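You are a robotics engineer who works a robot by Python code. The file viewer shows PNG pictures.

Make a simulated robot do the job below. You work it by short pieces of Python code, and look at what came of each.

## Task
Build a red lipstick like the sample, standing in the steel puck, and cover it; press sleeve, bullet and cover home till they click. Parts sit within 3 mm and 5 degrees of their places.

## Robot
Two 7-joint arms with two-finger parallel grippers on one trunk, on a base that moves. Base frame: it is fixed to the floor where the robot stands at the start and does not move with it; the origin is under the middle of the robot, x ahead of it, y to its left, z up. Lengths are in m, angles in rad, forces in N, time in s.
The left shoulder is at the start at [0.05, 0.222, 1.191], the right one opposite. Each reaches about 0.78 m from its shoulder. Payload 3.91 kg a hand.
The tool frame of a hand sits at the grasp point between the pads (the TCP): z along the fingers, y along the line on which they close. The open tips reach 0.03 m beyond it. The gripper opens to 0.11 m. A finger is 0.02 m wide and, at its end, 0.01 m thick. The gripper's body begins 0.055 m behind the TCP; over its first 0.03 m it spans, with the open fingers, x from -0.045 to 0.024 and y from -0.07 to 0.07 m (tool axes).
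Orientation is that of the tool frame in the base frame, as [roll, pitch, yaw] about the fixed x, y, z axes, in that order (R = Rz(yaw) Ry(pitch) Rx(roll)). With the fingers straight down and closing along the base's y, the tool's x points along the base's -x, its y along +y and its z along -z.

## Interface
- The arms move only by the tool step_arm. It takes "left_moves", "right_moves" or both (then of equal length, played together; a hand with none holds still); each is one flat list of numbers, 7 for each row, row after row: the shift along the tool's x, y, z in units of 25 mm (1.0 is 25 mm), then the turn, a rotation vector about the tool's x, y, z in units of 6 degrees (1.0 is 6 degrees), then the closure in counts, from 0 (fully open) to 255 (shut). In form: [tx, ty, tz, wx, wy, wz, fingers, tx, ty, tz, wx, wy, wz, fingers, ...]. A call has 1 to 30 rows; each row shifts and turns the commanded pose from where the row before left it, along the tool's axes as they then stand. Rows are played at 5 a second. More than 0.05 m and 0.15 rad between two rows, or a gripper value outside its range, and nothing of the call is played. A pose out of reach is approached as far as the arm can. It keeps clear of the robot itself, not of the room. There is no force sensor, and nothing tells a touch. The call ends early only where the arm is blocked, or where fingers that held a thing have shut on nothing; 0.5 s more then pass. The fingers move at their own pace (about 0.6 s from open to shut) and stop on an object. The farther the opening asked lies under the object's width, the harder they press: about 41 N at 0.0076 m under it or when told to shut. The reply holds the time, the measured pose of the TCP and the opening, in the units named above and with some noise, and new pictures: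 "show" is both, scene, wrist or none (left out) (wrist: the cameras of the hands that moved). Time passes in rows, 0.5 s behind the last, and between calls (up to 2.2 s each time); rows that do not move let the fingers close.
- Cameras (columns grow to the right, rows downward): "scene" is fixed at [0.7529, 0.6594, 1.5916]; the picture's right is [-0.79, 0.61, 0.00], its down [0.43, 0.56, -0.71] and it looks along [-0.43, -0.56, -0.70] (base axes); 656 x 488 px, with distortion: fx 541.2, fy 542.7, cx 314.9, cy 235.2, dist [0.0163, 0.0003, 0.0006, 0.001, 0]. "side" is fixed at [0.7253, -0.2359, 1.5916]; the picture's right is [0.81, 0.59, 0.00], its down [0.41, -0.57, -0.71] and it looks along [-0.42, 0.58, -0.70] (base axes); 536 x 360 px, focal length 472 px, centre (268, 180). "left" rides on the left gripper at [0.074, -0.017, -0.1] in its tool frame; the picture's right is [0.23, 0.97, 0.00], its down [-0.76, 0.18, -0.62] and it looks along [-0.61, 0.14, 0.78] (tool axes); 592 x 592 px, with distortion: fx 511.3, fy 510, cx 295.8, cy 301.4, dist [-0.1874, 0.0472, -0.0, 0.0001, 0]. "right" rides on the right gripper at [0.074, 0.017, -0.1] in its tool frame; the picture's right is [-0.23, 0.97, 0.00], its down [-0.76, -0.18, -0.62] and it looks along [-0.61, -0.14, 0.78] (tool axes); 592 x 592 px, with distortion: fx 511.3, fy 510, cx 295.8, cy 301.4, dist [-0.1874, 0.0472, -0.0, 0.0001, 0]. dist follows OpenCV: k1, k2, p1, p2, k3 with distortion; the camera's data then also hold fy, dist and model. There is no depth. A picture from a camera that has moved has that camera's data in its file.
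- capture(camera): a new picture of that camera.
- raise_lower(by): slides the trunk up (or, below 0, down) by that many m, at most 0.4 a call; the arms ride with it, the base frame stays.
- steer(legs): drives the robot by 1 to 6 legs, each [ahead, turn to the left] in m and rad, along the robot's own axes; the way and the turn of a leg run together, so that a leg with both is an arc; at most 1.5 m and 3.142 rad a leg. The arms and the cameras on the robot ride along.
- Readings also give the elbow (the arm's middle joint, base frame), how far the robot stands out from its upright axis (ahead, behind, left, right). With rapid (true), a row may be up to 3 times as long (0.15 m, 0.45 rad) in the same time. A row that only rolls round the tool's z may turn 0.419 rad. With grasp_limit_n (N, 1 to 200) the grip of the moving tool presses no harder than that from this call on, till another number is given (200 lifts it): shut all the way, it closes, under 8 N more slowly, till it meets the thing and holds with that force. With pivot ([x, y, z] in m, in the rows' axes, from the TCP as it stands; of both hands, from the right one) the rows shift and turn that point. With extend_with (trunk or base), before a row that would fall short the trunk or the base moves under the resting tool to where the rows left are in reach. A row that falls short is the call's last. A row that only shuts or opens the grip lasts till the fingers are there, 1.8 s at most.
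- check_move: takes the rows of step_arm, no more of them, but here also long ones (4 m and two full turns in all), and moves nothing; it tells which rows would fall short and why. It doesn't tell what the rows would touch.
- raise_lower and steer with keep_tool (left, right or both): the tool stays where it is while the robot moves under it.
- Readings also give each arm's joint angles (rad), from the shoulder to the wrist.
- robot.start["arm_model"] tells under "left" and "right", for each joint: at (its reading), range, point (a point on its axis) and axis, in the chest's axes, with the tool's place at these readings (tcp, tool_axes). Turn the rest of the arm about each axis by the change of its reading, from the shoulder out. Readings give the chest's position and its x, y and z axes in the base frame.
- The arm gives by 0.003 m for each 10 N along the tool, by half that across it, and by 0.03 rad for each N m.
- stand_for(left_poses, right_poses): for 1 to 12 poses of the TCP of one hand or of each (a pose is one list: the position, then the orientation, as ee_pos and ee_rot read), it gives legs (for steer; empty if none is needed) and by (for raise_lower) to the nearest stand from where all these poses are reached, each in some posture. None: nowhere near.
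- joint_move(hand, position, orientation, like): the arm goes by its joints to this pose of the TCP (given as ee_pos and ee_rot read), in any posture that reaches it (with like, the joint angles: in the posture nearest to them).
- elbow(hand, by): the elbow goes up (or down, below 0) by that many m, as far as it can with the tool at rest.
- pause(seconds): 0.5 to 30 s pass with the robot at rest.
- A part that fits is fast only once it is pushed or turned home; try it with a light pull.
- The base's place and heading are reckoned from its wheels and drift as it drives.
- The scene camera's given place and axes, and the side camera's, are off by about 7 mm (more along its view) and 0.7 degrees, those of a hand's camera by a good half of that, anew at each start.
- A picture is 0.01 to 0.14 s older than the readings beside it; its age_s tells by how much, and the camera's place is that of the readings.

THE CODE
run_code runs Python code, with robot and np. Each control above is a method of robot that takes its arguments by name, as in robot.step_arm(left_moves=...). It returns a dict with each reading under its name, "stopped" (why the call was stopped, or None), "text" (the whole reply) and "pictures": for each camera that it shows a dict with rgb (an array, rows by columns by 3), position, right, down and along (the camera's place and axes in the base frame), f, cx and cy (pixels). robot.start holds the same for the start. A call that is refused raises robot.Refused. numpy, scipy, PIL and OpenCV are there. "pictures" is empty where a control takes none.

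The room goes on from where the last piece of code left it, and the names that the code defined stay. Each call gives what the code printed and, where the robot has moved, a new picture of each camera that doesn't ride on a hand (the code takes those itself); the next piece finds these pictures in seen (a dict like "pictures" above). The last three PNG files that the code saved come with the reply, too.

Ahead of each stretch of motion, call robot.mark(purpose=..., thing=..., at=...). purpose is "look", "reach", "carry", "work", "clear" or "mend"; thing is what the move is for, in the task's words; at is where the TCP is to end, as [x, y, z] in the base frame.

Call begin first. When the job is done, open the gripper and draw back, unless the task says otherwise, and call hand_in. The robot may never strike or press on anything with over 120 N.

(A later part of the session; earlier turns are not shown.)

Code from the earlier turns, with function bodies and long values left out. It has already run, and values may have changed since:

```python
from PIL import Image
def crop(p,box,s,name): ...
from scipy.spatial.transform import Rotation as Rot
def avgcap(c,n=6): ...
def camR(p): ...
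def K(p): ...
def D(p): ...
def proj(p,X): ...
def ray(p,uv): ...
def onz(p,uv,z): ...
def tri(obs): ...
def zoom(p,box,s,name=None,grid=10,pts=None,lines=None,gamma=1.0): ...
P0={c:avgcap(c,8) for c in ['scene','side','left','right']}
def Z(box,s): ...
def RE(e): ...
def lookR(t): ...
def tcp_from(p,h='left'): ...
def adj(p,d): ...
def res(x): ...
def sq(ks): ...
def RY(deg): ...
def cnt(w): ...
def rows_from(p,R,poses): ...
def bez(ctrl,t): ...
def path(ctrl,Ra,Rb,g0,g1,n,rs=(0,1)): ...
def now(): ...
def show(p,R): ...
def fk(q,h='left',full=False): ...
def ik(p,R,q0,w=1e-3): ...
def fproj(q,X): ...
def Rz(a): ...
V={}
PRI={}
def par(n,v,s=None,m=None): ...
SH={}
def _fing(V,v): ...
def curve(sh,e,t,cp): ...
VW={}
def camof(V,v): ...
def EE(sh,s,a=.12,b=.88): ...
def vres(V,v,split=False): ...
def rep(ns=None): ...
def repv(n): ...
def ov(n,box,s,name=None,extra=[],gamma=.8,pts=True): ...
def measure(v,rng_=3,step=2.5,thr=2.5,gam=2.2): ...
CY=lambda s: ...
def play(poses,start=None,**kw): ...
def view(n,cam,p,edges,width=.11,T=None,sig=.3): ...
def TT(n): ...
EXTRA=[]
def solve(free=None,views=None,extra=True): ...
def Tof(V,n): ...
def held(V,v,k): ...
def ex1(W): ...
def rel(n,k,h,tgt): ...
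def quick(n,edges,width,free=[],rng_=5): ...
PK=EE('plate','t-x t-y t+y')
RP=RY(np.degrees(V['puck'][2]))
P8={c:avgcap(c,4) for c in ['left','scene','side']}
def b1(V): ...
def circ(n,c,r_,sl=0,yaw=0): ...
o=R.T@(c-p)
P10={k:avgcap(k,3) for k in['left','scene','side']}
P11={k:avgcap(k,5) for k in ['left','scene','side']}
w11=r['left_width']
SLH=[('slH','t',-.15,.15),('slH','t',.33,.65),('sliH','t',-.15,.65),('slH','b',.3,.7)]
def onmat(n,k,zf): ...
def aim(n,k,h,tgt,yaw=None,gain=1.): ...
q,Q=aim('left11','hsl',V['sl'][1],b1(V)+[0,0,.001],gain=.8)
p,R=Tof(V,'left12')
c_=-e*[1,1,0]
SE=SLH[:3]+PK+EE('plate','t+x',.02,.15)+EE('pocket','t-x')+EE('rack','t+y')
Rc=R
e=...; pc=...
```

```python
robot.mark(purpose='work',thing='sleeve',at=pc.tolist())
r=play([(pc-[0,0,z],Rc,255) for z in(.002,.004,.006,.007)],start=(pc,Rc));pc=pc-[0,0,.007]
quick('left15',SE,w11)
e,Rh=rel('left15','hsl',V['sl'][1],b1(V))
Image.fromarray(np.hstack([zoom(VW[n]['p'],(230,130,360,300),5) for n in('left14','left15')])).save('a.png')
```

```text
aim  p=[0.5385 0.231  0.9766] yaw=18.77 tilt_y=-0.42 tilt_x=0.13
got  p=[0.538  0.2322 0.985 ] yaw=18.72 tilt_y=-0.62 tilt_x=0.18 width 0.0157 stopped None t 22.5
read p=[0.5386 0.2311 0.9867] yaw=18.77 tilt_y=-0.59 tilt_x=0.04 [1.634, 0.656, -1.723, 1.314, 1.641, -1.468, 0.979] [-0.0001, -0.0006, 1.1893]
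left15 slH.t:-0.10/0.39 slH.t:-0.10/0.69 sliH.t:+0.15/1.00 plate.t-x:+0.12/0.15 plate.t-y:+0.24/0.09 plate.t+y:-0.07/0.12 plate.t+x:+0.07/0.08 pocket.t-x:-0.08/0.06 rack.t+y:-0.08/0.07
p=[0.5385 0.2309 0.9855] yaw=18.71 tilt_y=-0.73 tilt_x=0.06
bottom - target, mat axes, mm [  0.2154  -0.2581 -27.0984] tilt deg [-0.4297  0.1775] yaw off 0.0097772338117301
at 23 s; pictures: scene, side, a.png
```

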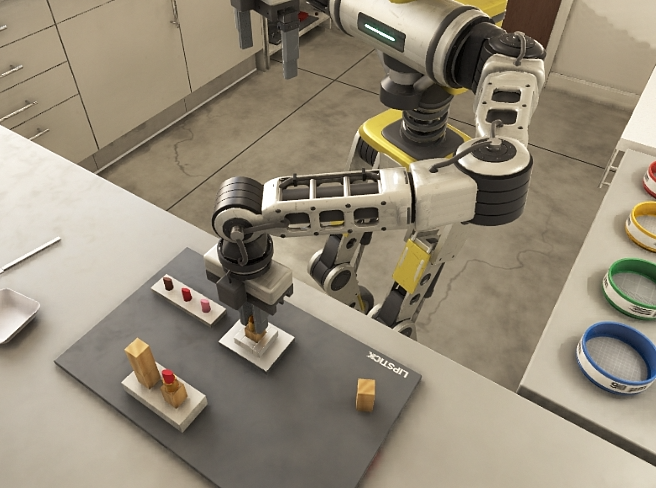

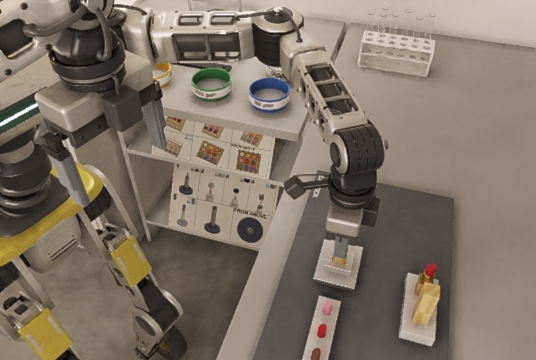

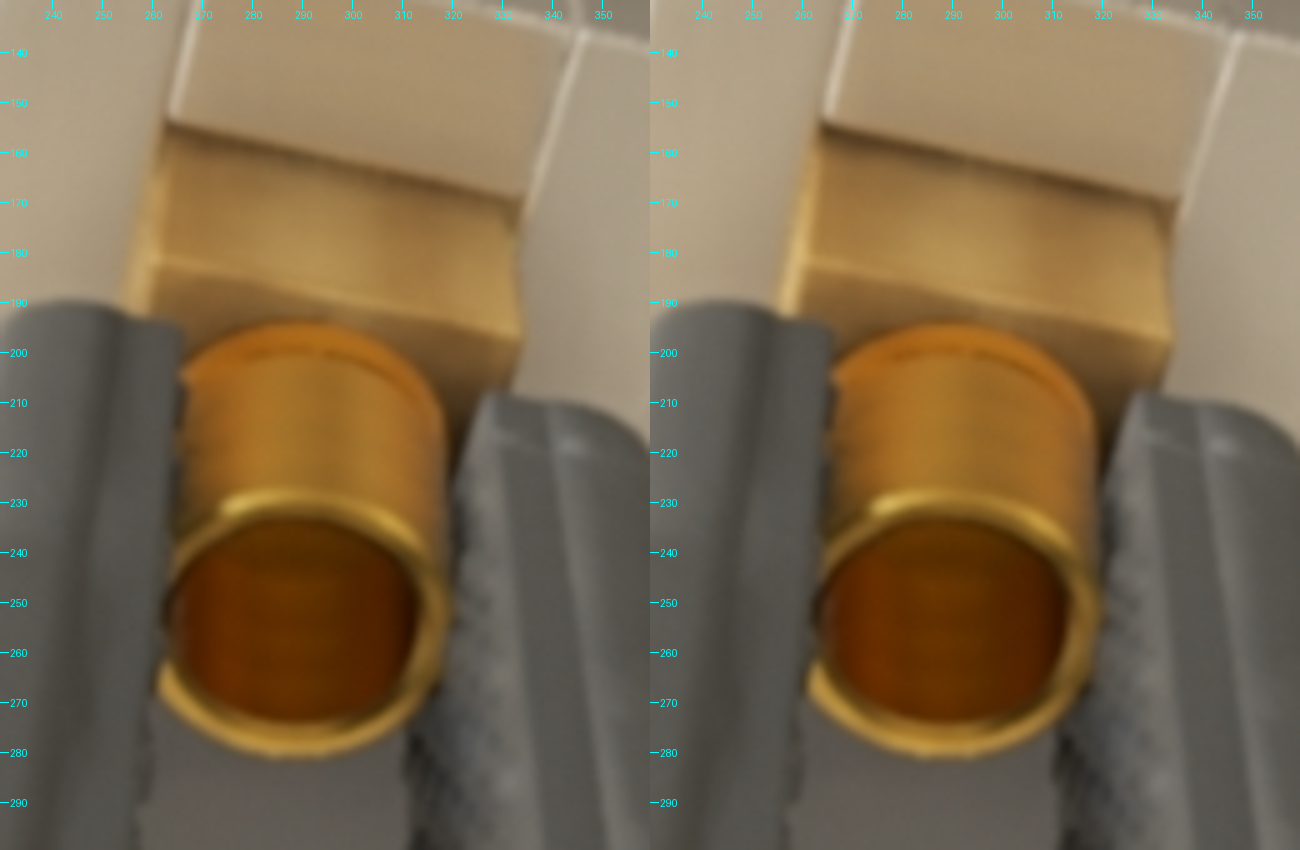

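```python
cs=SH['sob'](V,None)[1]
a=zoom(P8['left'],(250,320,335,425),8,lines=[circ('left8',cs+[0,0,dz],V['sl'][0]) for dz in(0,)]+[fproj(camof(V,VW['left8']),curve(SH['sob'](V,None),k,np.linspace(0,1,3),None)) for k in('t-x','b-x')])
b=zoom(P8['left'],(250,320,335,425),8,gamma=1.2)
Image.fromarray(np.hstack([a,b])).save('a.png')
for dz in (0,.001,.002,.003,.004): print(dz,circ('left8',cs+[0,0,dz],V['sl'][0])[:,1].min(),circ('left15',b1(V)+[0,0,dz],V['sl'][0])[:,1].min())
print(np.c_[np.arange(380,404),P8['left']['rgb'][380:404,288:295].mean(1)].round(0))
print(np.c_[np.arange(184,206),VW['left15']['p']['rgb'][184:206,286:293].mean(1)].round(0))
```

```text
0 389.98566599483604 196.22494539815324
0.001 391.9431823274857 197.8507834031743
0.002 393.9150236454021 199.49558284581855
0.003 395.9013134034968 201.15965717243265
0.004 397.90217582693856 202.84332628404138
[[380. 156. 115.  61.]
 [381. 156. 115.  61.]
 [382. 156. 115.  61.]
 [383. 157. 116.  61.]
 [384. 160. 119.  64.]
 [385. 164. 124.  69.]
 [386. 164. 124.  70.]
 [387. 153. 113.  61.]
 [388. 141. 101.  52.]
 [389. 133.  91.  44.]
 [390. 125.  81.  32.]
 [391. 120.  72.  21.]
 [392. 118.  69.  17.]
 [393. 119.  69.  17.]
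 [394. 116.  70.  19.]
 [395. 106.  64.  17.]
 [396.  90.  53.  11.]
 [397.  91.  57.  17.]
 [398.  96.  63.  22.]
 [399.  96.  64.  22.]
 [400.  95.  63.  21.]
 [401.  95.  63.  21.]
 [402.  94.  64.  22.]
 [403.  95.  64.  22.]]
[[184. 183. 146.  84.]
 [185. 181. 143.  82.]
 [186. 181. 142.  81.]
 [187. 179. 139.  79.]
 [188. 168. 129.  72.]
 [189. 152. 115.  62.]
 [190. 139. 103.  55.]
 [191. 132.  97.  53.]
 [192. 128.  93.  50.]
 [193. 123.  85.  40.]
 [194. 132.  86.  32.]
 [195. 159. 102.  34.]
 [196. 174. 109.  32.]
 [197. 177. 109.  28.]
 [198. 173. 106.  25.]
 [199. 165. 100.  23.]
 [200. 162. 101.  26.]
 [201. 166. 108.  34.]
 [202. 168. 113.  39.]
 [203. 167. 114.  40.]
 [204. 166. 114.  41.]
 [205. 165. 114.  42.]]
at 23 s; pictures: a.png
```

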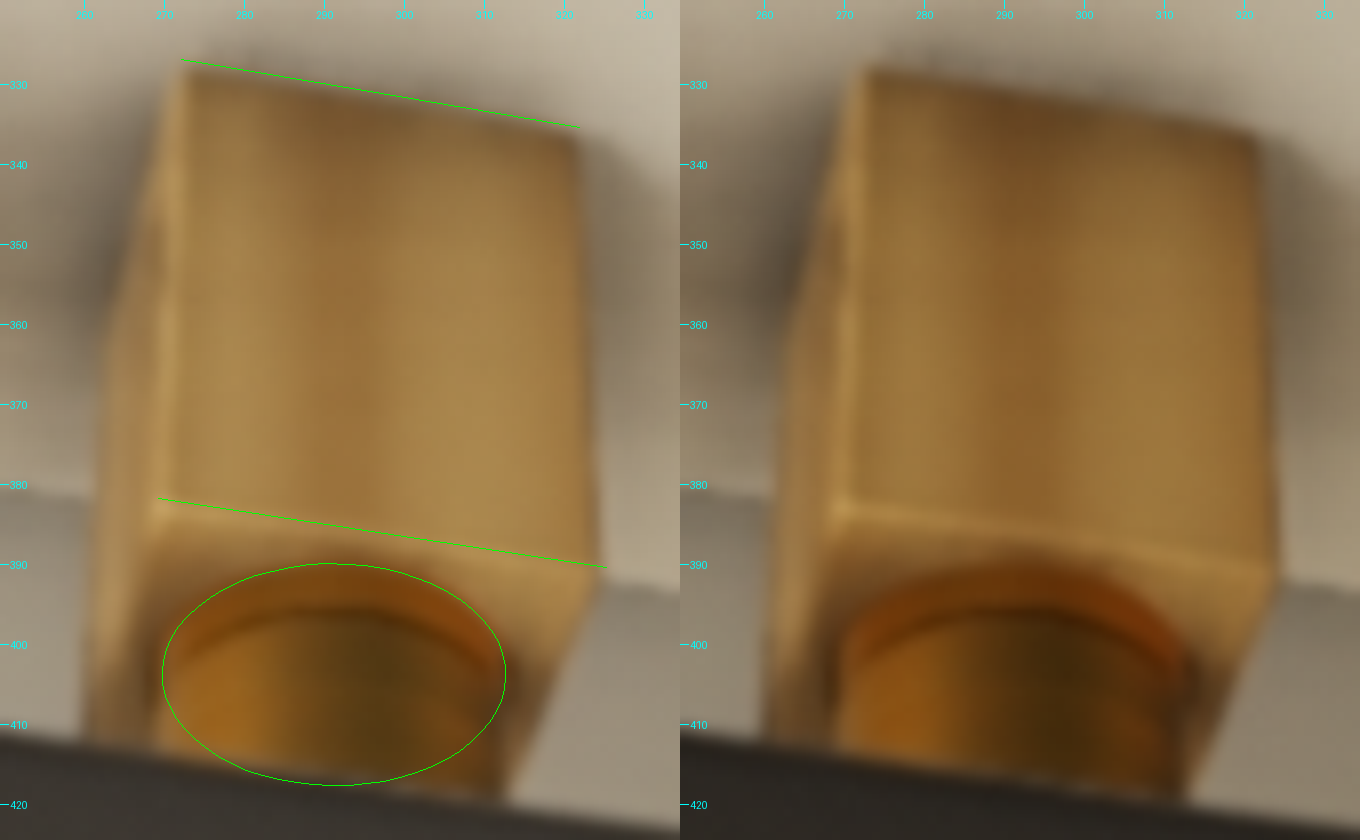

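```python
zc=Tof(V,'left15')[0][2]
t=np.r_[pc[:2],zc+.0035]
robot.mark(purpose='work',thing='sleeve',at=t.tolist())
r=play([(pc+(t-pc)*u,Rc,255) for u in(.4,.8,1)],start=(pc,Rc));pc=t
quick('left16',SE,w11)
e,Rh=rel('left16','hsl',V['sl'][1],b1(V))
Image.fromarray(np.hstack([zoom(VW[n]['p'],(230,130,360,300),5) for n in('left15','left16')])).save('a.png')
```

```text
aim  p=[0.5385 0.231  0.989 ] yaw=18.77 tilt_y=-0.42 tilt_x=0.13
got  p=[0.5386 0.2307 0.9881] yaw=18.64 tilt_y=-0.35 tilt_x=0.03 width 0.0157 stopped None t 23.5
read p=[0.5387 0.2305 0.9889] yaw=18.88 tilt_y=-0.31 tilt_x=0.14 [1.639, 0.66, -1.717, 1.319, 1.644, -1.48, 0.981] [-0.0006, -0.0011, 1.1903]
left16 slH.t:-0.10/0.40 slH.t:-0.00/0.60 sliH.t:+0.15/1.00 plate.t-x:+0.00/0.14 plate.t-y:+0.10/0.09 plate.t+y:-0.09/0.11 plate.t+x:+0.10/0.08 pocket.t-x:-0.10/0.13 rack.t+y:-0.10/0.12
p=[0.5384 0.2308 0.9888] yaw=18.69 tilt_y=-0.41 tilt_x=0.07
bottom - target, mat axes, mm [ -0.1887  -0.2897 -23.7407] tilt deg [-0.129   0.0747] yaw off -0.0032092865341845707
at 23 s; pictures: scene, side, a.png
```

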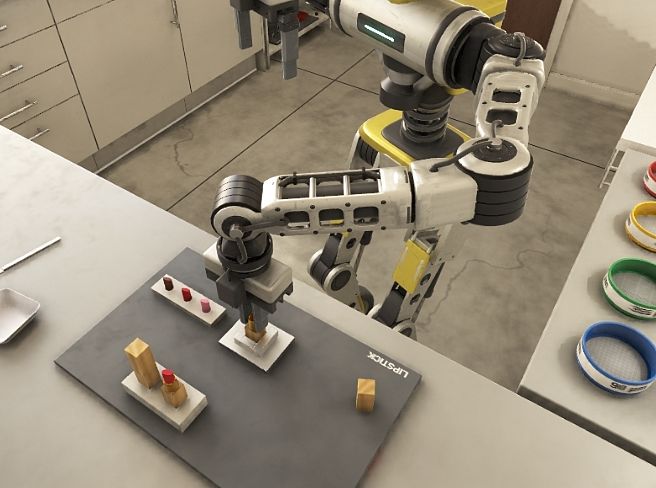

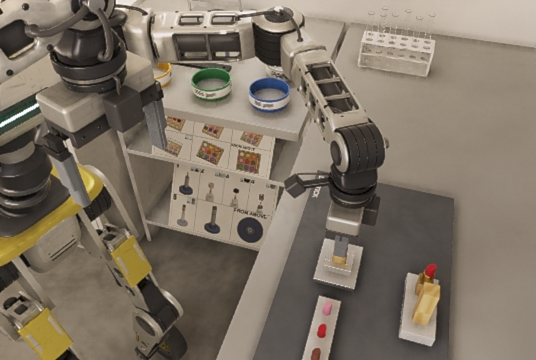

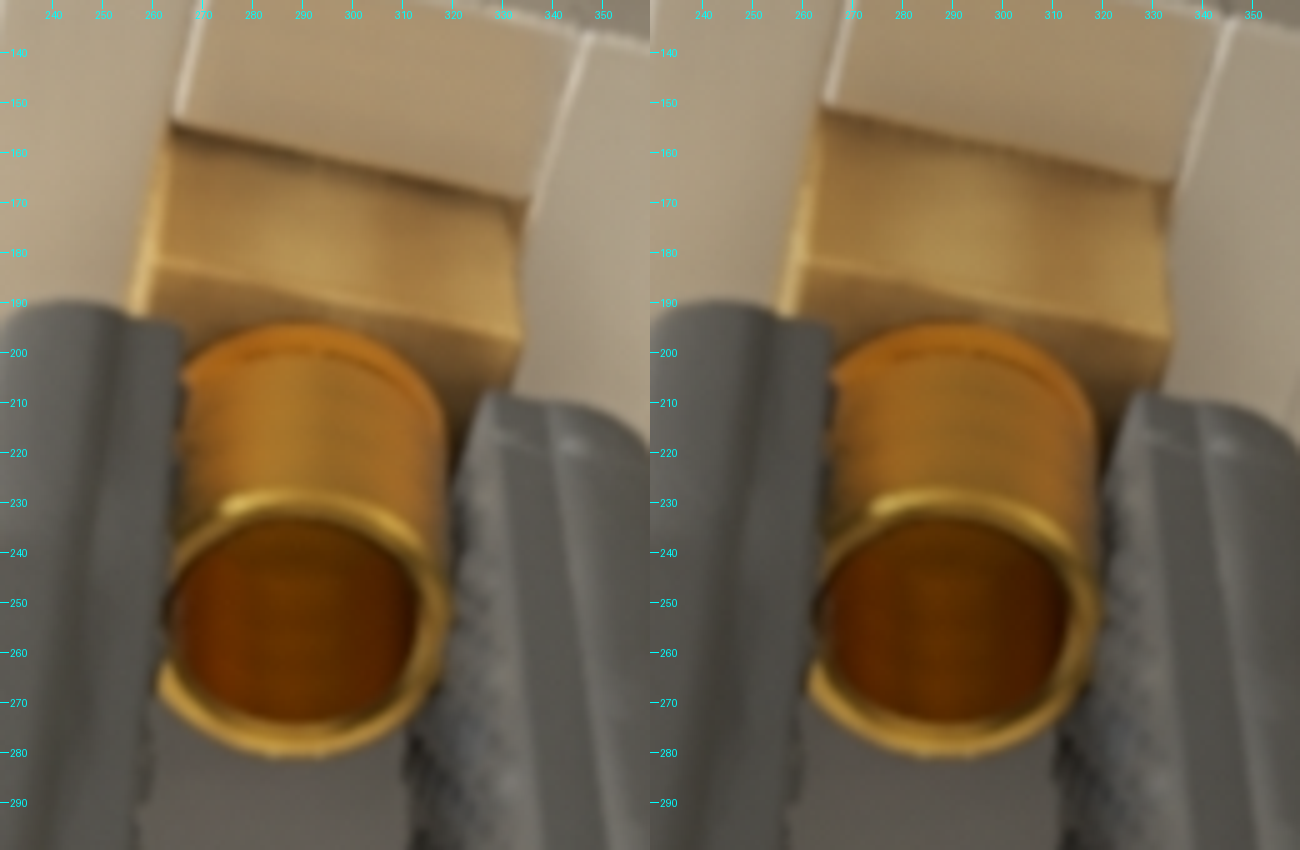

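```python
t=pc+[.0001,.0002,-.004]
r=play([(pc+(t-pc)*.6,Rc,255),(t,Rc,255)],start=(pc,Rc));pc=t
robot.mark(purpose='clear',thing='sleeve',at=pc.tolist())
r=play([(pc,Rc,cnt(.028))],start=(pc,Rc))
P17=avgcap('left',3);w17=r['left_width']
gU=np.r_[V['rack'][:2],.958]
robot.mark(purpose='reach',thing='red bullet',at=gU.tolist())
t=np.r_[gU[:2],.985]
ps=path([pc,pc+[0,0,.05],pc+[0,0,.06],t+[0,0,.05],t],Rc,RP,cnt(.028),cnt(.028),11,(.2,.9))
print([np.round(a[0],3) for a in ps])
r=play(ps,start=(pc,Rc))
P18={k:avgcap(k,5) for k in ['left','scene','side']};w18=r['left_width']
zoom(P18['left'],(0,0,592,480),2,'a.png',grid=50)
zoom(P17,(100,30,480,380),3,'b.png',grid=20)
```

```text
aim  p=[0.5386 0.2312 0.985 ] yaw=18.77 tilt_y=-0.42 tilt_x=0.13
got  p=[0.5384 0.2309 0.9868] yaw=18.79 tilt_y=-0.41 tilt_x=-0.01 width 0.0157 stopped None t 24.1
read p=[0.5376 0.2315 0.9856] yaw=18.88 tilt_y=-0.34 tilt_x=0.08 [1.632, 0.66, -1.717, 1.319, 1.641, -1.473, 0.981] [-0.0006, -0.0011, 1.1905]
aim  p=[0.5386 0.2312 0.985 ] yaw=18.77 tilt_y=-0.42 tilt_x=0.13
got  p=[0.5382 0.2319 0.9838] yaw=18.76 tilt_y=-0.37 tilt_x=0.13 width 0.0286 stopped None t 24.7
read p=[0.5377 0.2306 0.9848] yaw=18.88 tilt_y=-0.34 tilt_x=0.08 [1.63, 0.66, -1.717, 1.319, 1.639, -1.471, 0.981] [-0.0005, -0.0011, 1.1904]
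[array([0.539, 0.231, 0.989]), array([0.539, 0.231, 1.002]), array([0.54 , 0.226, 1.019]), array([0.547, 0.208, 1.031]), array([0.555, 0.184, 1.032]), array([0.563, 0.16 , 1.029]), array([0.571, 0.137, 1.022]), array([0.578, 0.117, 1.013]), array([0.582, 0.104, 1.001]), array([0.584, 0.099, 0.989]), array([0.584, 0.099, 0.985])]
aim  p=[0.5842 0.0991 0.985 ] yaw=18.67 tilt_y=0.00 tilt_x=-0.00
got  p=[0.5832 0.0987 0.9858] yaw=18.38 tilt_y=0.16 tilt_x=-0.10 width 0.0286 stopped None t 27.4
read p=[0.5827 0.0975 0.9839] yaw=18.37 tilt_y=0.19 tilt_x=0.03 [1.599, 0.197, -1.705, 0.873, 1.677, -1.491, 0.99] [0.0008, -0.0004, 1.1904]
at 27 s; pictures: scene, side, a.png, b.png
```

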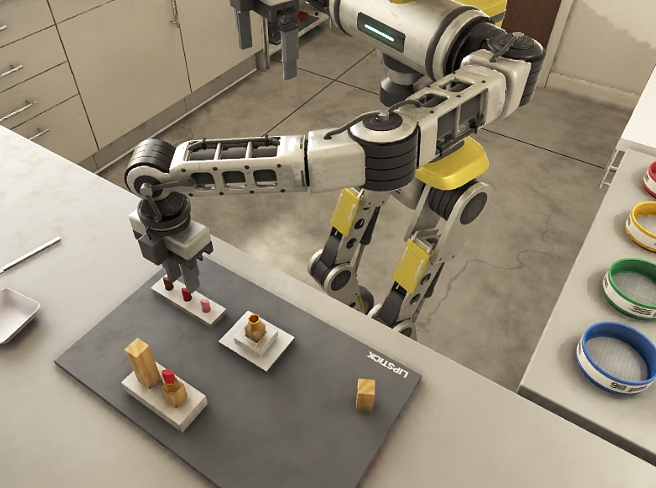

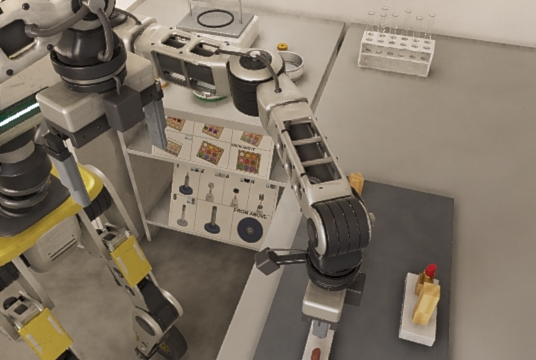

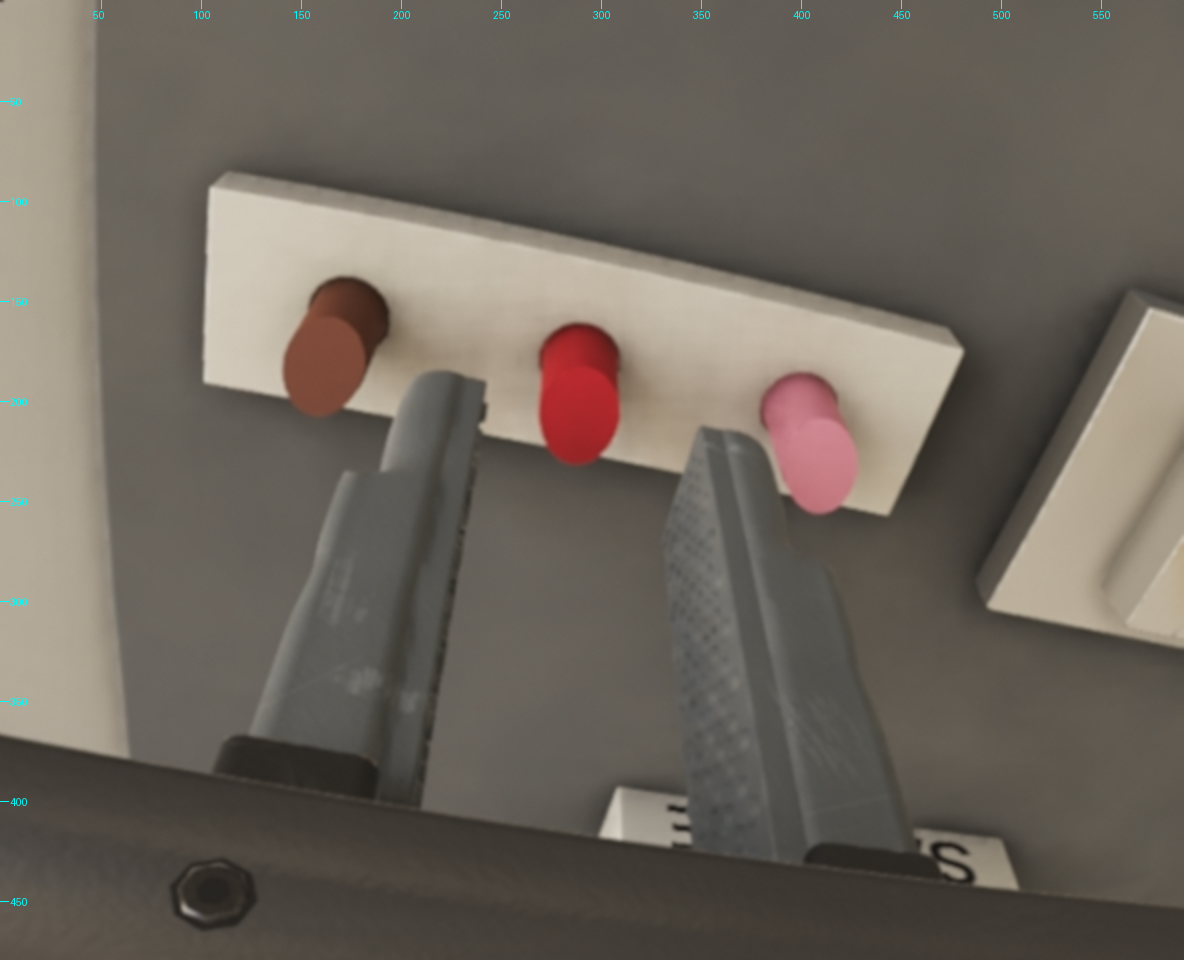

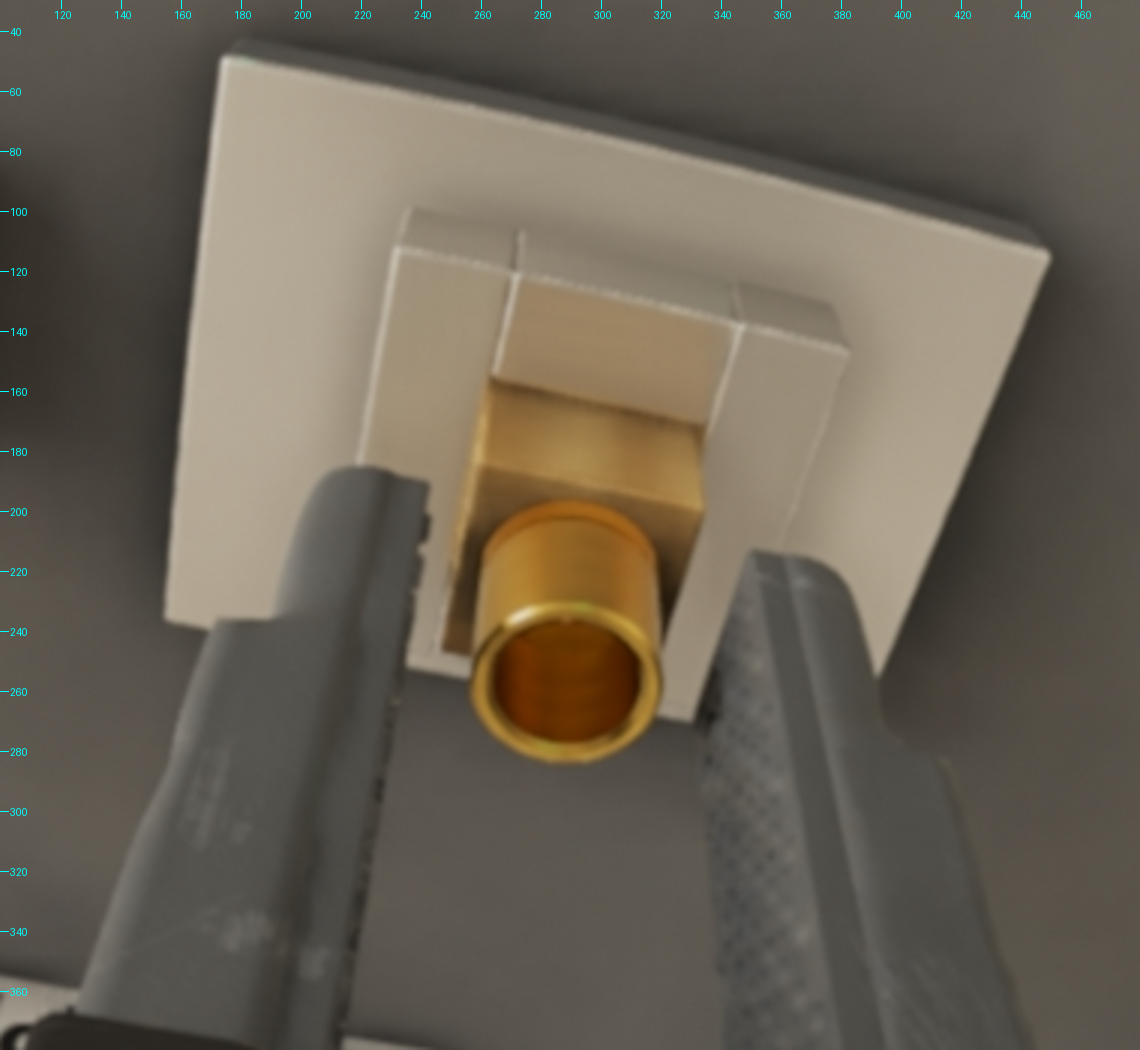

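```python
par('sl1',[0,0,.0175],[.0006,.0006,.0004])
def s1(V): return np.r_[V['puck'][:2],b1(V)[2]+V['sl1'][2]]+Rz(V['puck'][2])@np.r_[V['sl1'][:2],0]
SH['sl1']=lambda V,v:('cyl',s1(V),Rz(V['puck'][2]),V['sl'][0],V['sl1'][2])
SH['sli1']=lambda V,v:('cyl',s1(V),Rz(V['puck'][2]),V['sl'][2],.015)
view('left17','left',P17,PK+EE('plate','t+x',.02,.06)+EE('pocket','t-x')+EE('rack','t+y')+[('sl1','t',0,.97),('sli1','t',0,.97),('sl1','s+',.2,.9),('sl1','s-',.2,.9)],width=w17)
view('scene18','scene',P18['scene'],[('sli1','t',0,.97)])
BU=[('bul0','t',0,.97),('bul0','s+',.2,.7),('bul0','s-',.2,.7)]
view('left18','left',P18['left'],EE('rack','t-x t-y t+y')+EE('rack','t+x',.02,.1)+EE('rack','t+x',.62,.7)+EE('plate','t-y')+EE('plate','t+x',.02,.3)+BU,width=w18)
VW['right0']['edges']+=BU
VW['scene0']['edges']+=BU
VW['side0']['edges']+=[('bul0','t',-.05,.45)]+BU[1:]
V['bul0'][3]=.030;PRI['bul0']=(np.r_[V['rack'][:2],V['puck'][2],.03],np.array([.002,.002,.3,.01]))
for n in['left17','left18']:
    measure(VW[n],5);solve(['dv_'+n,'bul0','bul','sl1'],[n],False)
for it in range(2):
    for n in['left17','left18','scene18','right0','scene0','side0']: measure(VW[n],2)
    print(solve())
rep();repv('left17');repv('left18');repv('right0');print(np.degrees(V['bul0'][2]))
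ov('left18',(240,140,340,250),8,'a.png',[('bul0','b',0,1)])
zoom(P18['left'],(120,120,450,270),4,'b.png')
```

```text
520.8966969585266
518.7443041641258
cam_scene [-0.0006 -0.0017 -0.0002 -0.0056  0.0056  0.0025] +- [0.0015 0.0017 0.0012 0.0019 0.0018 0.0013]
cam_side [-0.0007 -0.0028  0.0005 -0.0038 -0.0045 -0.0011] +- [0.0016 0.0018 0.0013 0.0019 0.0018 0.0016]
cam_left [ 0.0011 -0.0005  0.0043 -0.0034 -0.0033 -0.0004] +- [0.0002 0.0007 0.0008 0.0012 0.0009 0.0008]
cam_right [-0.0008 -0.0004  0.0017 -0.0009  0.0018  0.0008] +- [0.0017 0.0016 0.002  0.0031 0.0031 0.0032]
mat [0.9091] +- [0.001]
w [0.0218] +- [0.]
hb [0.0315] +- [0.0001]
hc [0.0451] +- [0.0002]
rh [0.0089] +- [0.]
base0 [0.5243 0.4474 0.261 ] +- [0.0005 0.0003 0.0042]
cover0 [0.4764 0.4039 0.8295] +- [0.0005 0.0003 0.0092]
puck [0.5394 0.2317 0.3263] +- [0.0005 0.0002 0.0011]
plate [0.0696 0.0897 0.0089] +- [0.0001 0.0001 0.0002]
pocket [0.0232 0.0231] +- [0.0001 0.0002]
fing [0.0101 0.0299 0.001 ] +- [0.0004 0.001  0.0001]
matc [0.6447 0.5082 0.2775 0.4561] +- [0.0007 0.0006 0.0006 0.0009]
sleeve0 [0.6091 0.2098] +- [0.0005 0.0002]
sl [0.0085 0.0446 0.0066] +- [0.     0.0001 0.    ]
samp [0.6878 0.2294 0.021 ] +- [0.0005 0.0003 0.0003]
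sc [0.6959 0.2059 0.0782] +- [0.0005 0.0004 0.0005]
so [0.68   0.2529 0.052  0.068 ] +- [0.0005 0.0003 0.02   0.02  ]
rack [0.5842 0.0989 0.036  0.1301 0.0095] +- [0.0005 0.0003 0.0001 0.0003 0.0002]
bul0 [0.5845 0.0992 0.3514 0.0295] +- [0.0005 0.0003 0.0626 0.0003]
bul [0.0064 0.6489] +- [0.     0.0279]
soyaw [0.3246] +- [0.5]
hbase [ 0.0012 -0.0001  0.0157  0.0022 -0.0078 -0.0022] +- [0.0005 0.0001 0.001  0.0019 0.002  0.0026]
ring [0.047] +- [0.02]
base1 [ 0.     -0.0002  0.0046  0.0007] +- [0.0001 0.0001 0.0069 0.0002]
hsl [-0.0008  0.      0.0178  0.0001  0.0051 -0.    ] +- [0.0005 0.     0.001  0.0014 0.0015 0.001 ]
sl1 [-0.0002 -0.0004  0.018 ] +- [0.0001 0.0001 0.0002]
left17 plate.t-x:-0.01/0.12 plate.t-y:+0.11/0.09 plate.t+y:-0.11/0.13 plate.t+x:+0.19/0.09 pocket.t-x:-0.10/0.11 rack.t+y:+0.01/0.06 sl1.t:+0.15/0.37 sli1.t:-0.83/0.60 sl1.s+:+0.18/0.17 sl1.s-:-0.01/0.61
left18 rack.t-x:-0.00/0.16 rack.t-y:+0.01/0.12 rack.t+y:+0.00/0.07 rack.t+x:-0.00/0.07 rack.t+x:+0.10/0.59 plate.t-y:+0.01/0.04 plate.t+x:-0.10/0.07 bul0.t:+0.00/0.45 bul0.s+:+0.03/0.25 bul0.s-:+0.00/0.13
right0 rack.t-y:+0.01/0.08 rack.t-x:-0.00/0.09 rack.t+x:+0.00/0.06 rack.t+x:-0.00/0.05 bul0.t:+0.01/0.31 bul0.s+:+0.01/0.08 bul0.s-:-0.09/0.05
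20.133873081114828
at 27 s; pictures: a.png, b.png
```

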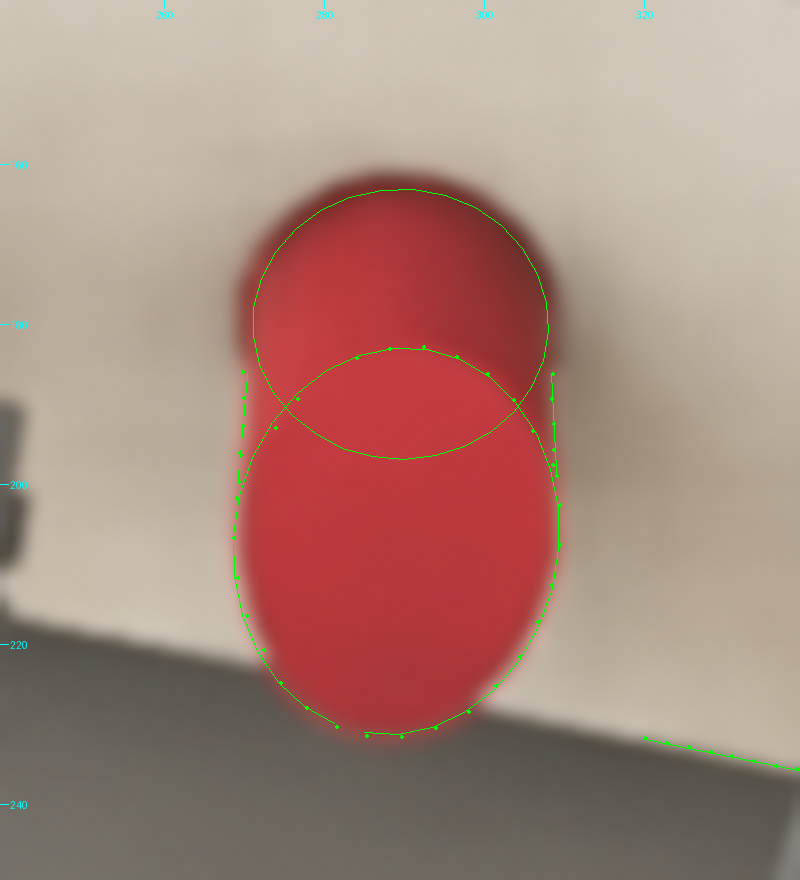

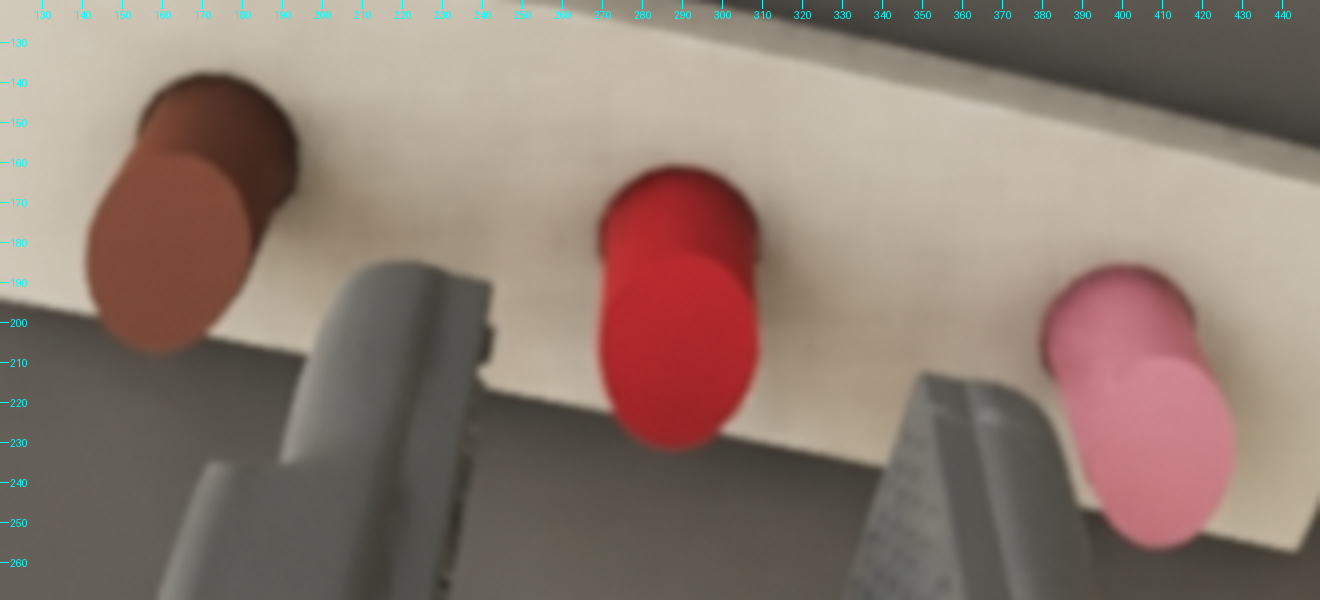

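```python
par('soo',[0,0],.0003)
SH['sou']=lambda V,v:('cyl',np.r_[V['so'][:2]+V['soo'],V['mat'][0]+V['samp'][2]+V['so'][3]],Rz(V['soyaw'][0]),V['bul'][0],V['so'][3]-V['so'][2],V['bul'][1])
V['so'][2:]=[.05,.065]
view('sceneS','scene',P0['scene'],[('sou','t',0,.97),('sou','b',-.05,.3),('sou','s+',.2,.7),('sou','s-',.2,.7)]+EE('sob','vpm vmp b+x b+y'))
view('sideS','side',P0['side'],[('sou','t',-.05,.45),('sou','b',.6,.85)])
for it in range(2):
    for n in('sceneS','sideS'): measure(VW[n],1.5,step=1.5)
    solve(['so','soyaw','soo'],['sceneS','sideS','left8'],False)
rep(['so','soyaw','soo']);print(np.degrees(V['soyaw']));repv('sceneS');repv('sideS')
a=ov('sceneS',(150,360,195,405),14,None,[('sos','t',0,1)]);b=ov('sideS',(405,255,450,300),14,None,[('sos','t',0,1),('sou','t',0,1)])
Image.fromarray(np.hstack([a,b])).save('b.png')
```

```text
so [0.68   0.2529 0.0488 0.0653] +- [0.0001 0.0001 0.0004 0.0004]
soyaw [0.2967] +- [0.093]
soo [-0.0002  0.0004] +- [0.0001 0.0002]
[17.0011]
sceneS sou.t:+0.33/0.47 sou.b:-0.07/0.44 sou.s+:-0.19/0.59 sou.s-:+0.01/0.09 sob.vpm:+0.05/0.31 sob.vmp:+0.15/0.11 sob.b+x:-0.15/0.59 sob.b+y:-0.31/0.42
sideS sou.t:-0.05/0.26 sou.b:+0.40/0.77
at 27 s; pictures: b.png
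```

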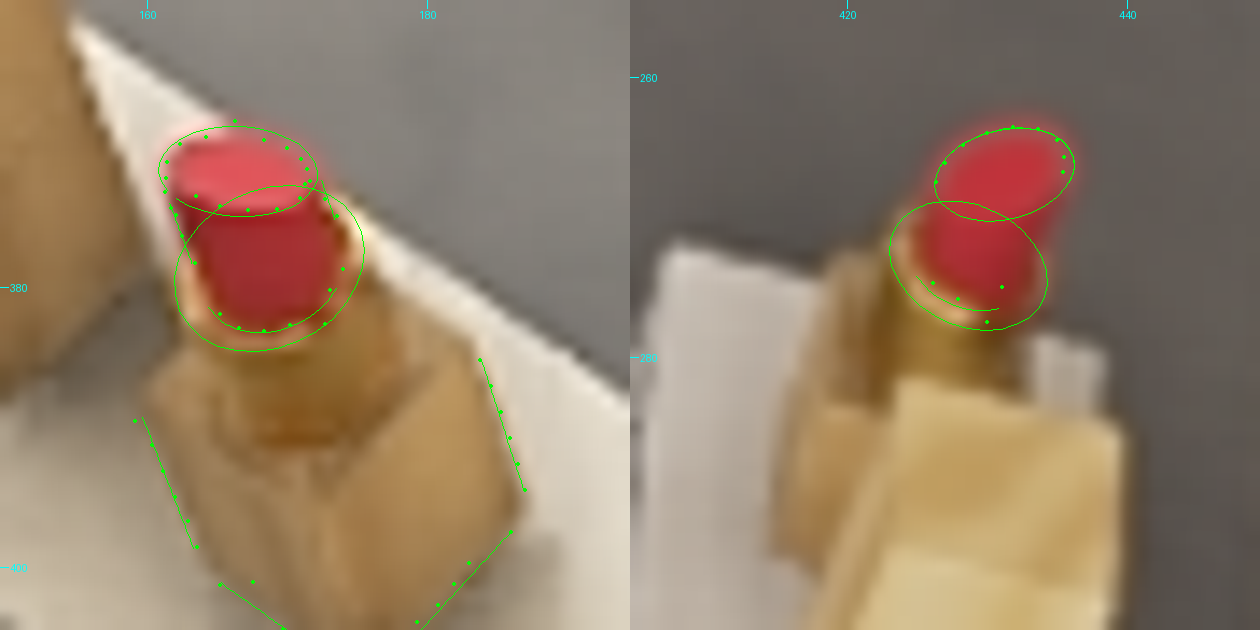

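```python
p,R=Tof(V,'left18');print(show(p,R))
cU=SH['bul0'](V,None)[1];RP=RY(np.degrees(V['puck'][2]))
gU=cU+[0,0,-.012+.0299]
robot.mark(purpose='reach',thing='red bullet',at=gU.tolist())
r=play(path([p,gU+[0,0,.018],gU],R,RP,cnt(.028),cnt(.024),5),start=(p,R));w19=r['left_width']
RK=EE('rack','t-x t-y t+y')+EE('rack','t+x',.02,.08)+EE('plate','t-y')
quick('left19',RK+BU,w19)
p,R=Tof(V,'left19');o=R.T@(cU-p);print('bullet top in tool',o)
ov('left19',(50,80,550,380),2,'a.png')
assert abs(o[0])<.002 and abs(o[1])<.002
p2=p+R@np.array([0,o[1],0])
r=play([(p2,R,255)],start=(p,R),grasp_limit_n=20);w20=r['left_width']
P20={k:avgcap(k,3) for k in['left','scene']}
assert .009<w20<.015
p=p2
tgt=s1(V)+[0,0,.0295+.006]-RP@np.array([o[0],0,o[2]])
robot.mark(purpose='carry',thing='red bullet',at=tgt.tolist())
up=p+[0,0,.014]
ps=[(p+[0,0,z],R,255) for z in(.002,.007,.014)]
n=10;ctrl=[up,up+[0,0,.075],tgt+[0,0,.035],tgt]
ts=np.linspace(0,1,400);C=np.array([bez(ctrl,t) for t in ts]);s=np.r_[0,np.cumsum(np.linalg.norm(np.diff(C,axis=0),axis=1))]
rv=Rot.from_matrix(R.T@RP).as_rotvec()
for i in range(1,n+1):
    u=i/n;u=u*u*(3-2*u)+.45*u*(1-u)**2
    ps.append((bez(ctrl,np.interp(u*s[-1],s,ts)),R@Rot.from_rotvec(rv*u).as_matrix(),255))
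print([np.round(a[0],3) for a in ps])
r=play(ps,start=(p,R));w21=r['left_width']
P21={k:avgcap(k,5) for k in ['left','scene','side']}
zoom(P21['left'],(180,80,400,300),5,'b.png',grid=20)
zoom(P20['left'],(180,120,400,320),4,'c.png',grid=20)
```

```text
p=[0.5829 0.0986 0.9853] yaw=18.38 tilt_y=0.21 tilt_x=-0.14
aim  p=[0.5845 0.0992 0.9565] yaw=18.70 tilt_y=0.00 tilt_x=-0.00
got  p=[0.5853 0.0992 0.9558] yaw=18.90 tilt_y=0.09 tilt_x=-0.09 width 0.0255 stopped None t 28.7
read p=[0.5857 0.1004 0.9579] yaw=18.88 tilt_y=0.10 tilt_x=-0.06 [1.545, 0.185, -1.71, 0.841, 1.651, -1.447, 0.983] [0.0007, -0.0005, 1.1903]
left19 rack.t-x:+0.15/0.17 rack.t-y:+0.18/0.14 rack.t+y:-0.02/0.07 rack.t+x:+0.02/0.06 plate.t-y:-0.00/0.06 bul0.t:-0.18/0.60 bul0.s+:+0.14/0.07 bul0.s-:+0.65/0.55
p=[0.5848 0.0996 0.9568] yaw=18.89 tilt_y=0.06 tilt_x=-0.09
bullet top in tool [ 0.0004 -0.0003  0.0182]
aim  p=[0.5848 0.0993 0.9568] yaw=18.89 tilt_y=0.06 tilt_x=-0.09
got  p=[0.5853 0.0992 0.9553] yaw=18.78 tilt_y=-0.02 tilt_x=0.13 width 0.0112 stopped None t 29.9
read p=[0.5855 0.1004 0.9579] yaw=19.00 tilt_y=-0.06 tilt_x=0.18 [1.545, 0.185, -1.71, 0.846, 1.646, -1.447, 0.986] [0.0007, -0.0005, 1.1903]
[array([0.585, 0.099, 0.959]), array([0.585, 0.099, 0.964]), array([0.585, 0.099, 0.971]), array([0.584, 0.1  , 0.983]), array([0.582, 0.107, 0.999]), array([0.578, 0.12 , 1.016]), array([0.571, 0.14 , 1.029]), array([0.563, 0.163, 1.037]), array([0.555, 0.186, 1.041]), array([0.548, 0.207, 1.04 ]), array([0.543, 0.223, 1.035]), array([0.54 , 0.231, 1.026]), array([0.54 , 0.231, 1.022])]
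aim  p=[0.5397 0.2313 1.022 ] yaw=18.70 tilt_y=0.00 tilt_x=-0.00
got  p=[0.5405 0.2319 1.0218] yaw=18.77 tilt_y=-0.04 tilt_x=0.21 width 0.0112 stopped None t 32.9
read p=[0.5399 0.2312 1.0217] yaw=19.00 tilt_y=-0.08 tilt_x=0.12 [1.689, 0.653, -1.702, 1.302, 1.676, -1.539, 0.97] [-0.001, -0.0002, 1.1922]
at 33 s; pictures: scene, side, a.png, b.png, c.png
```

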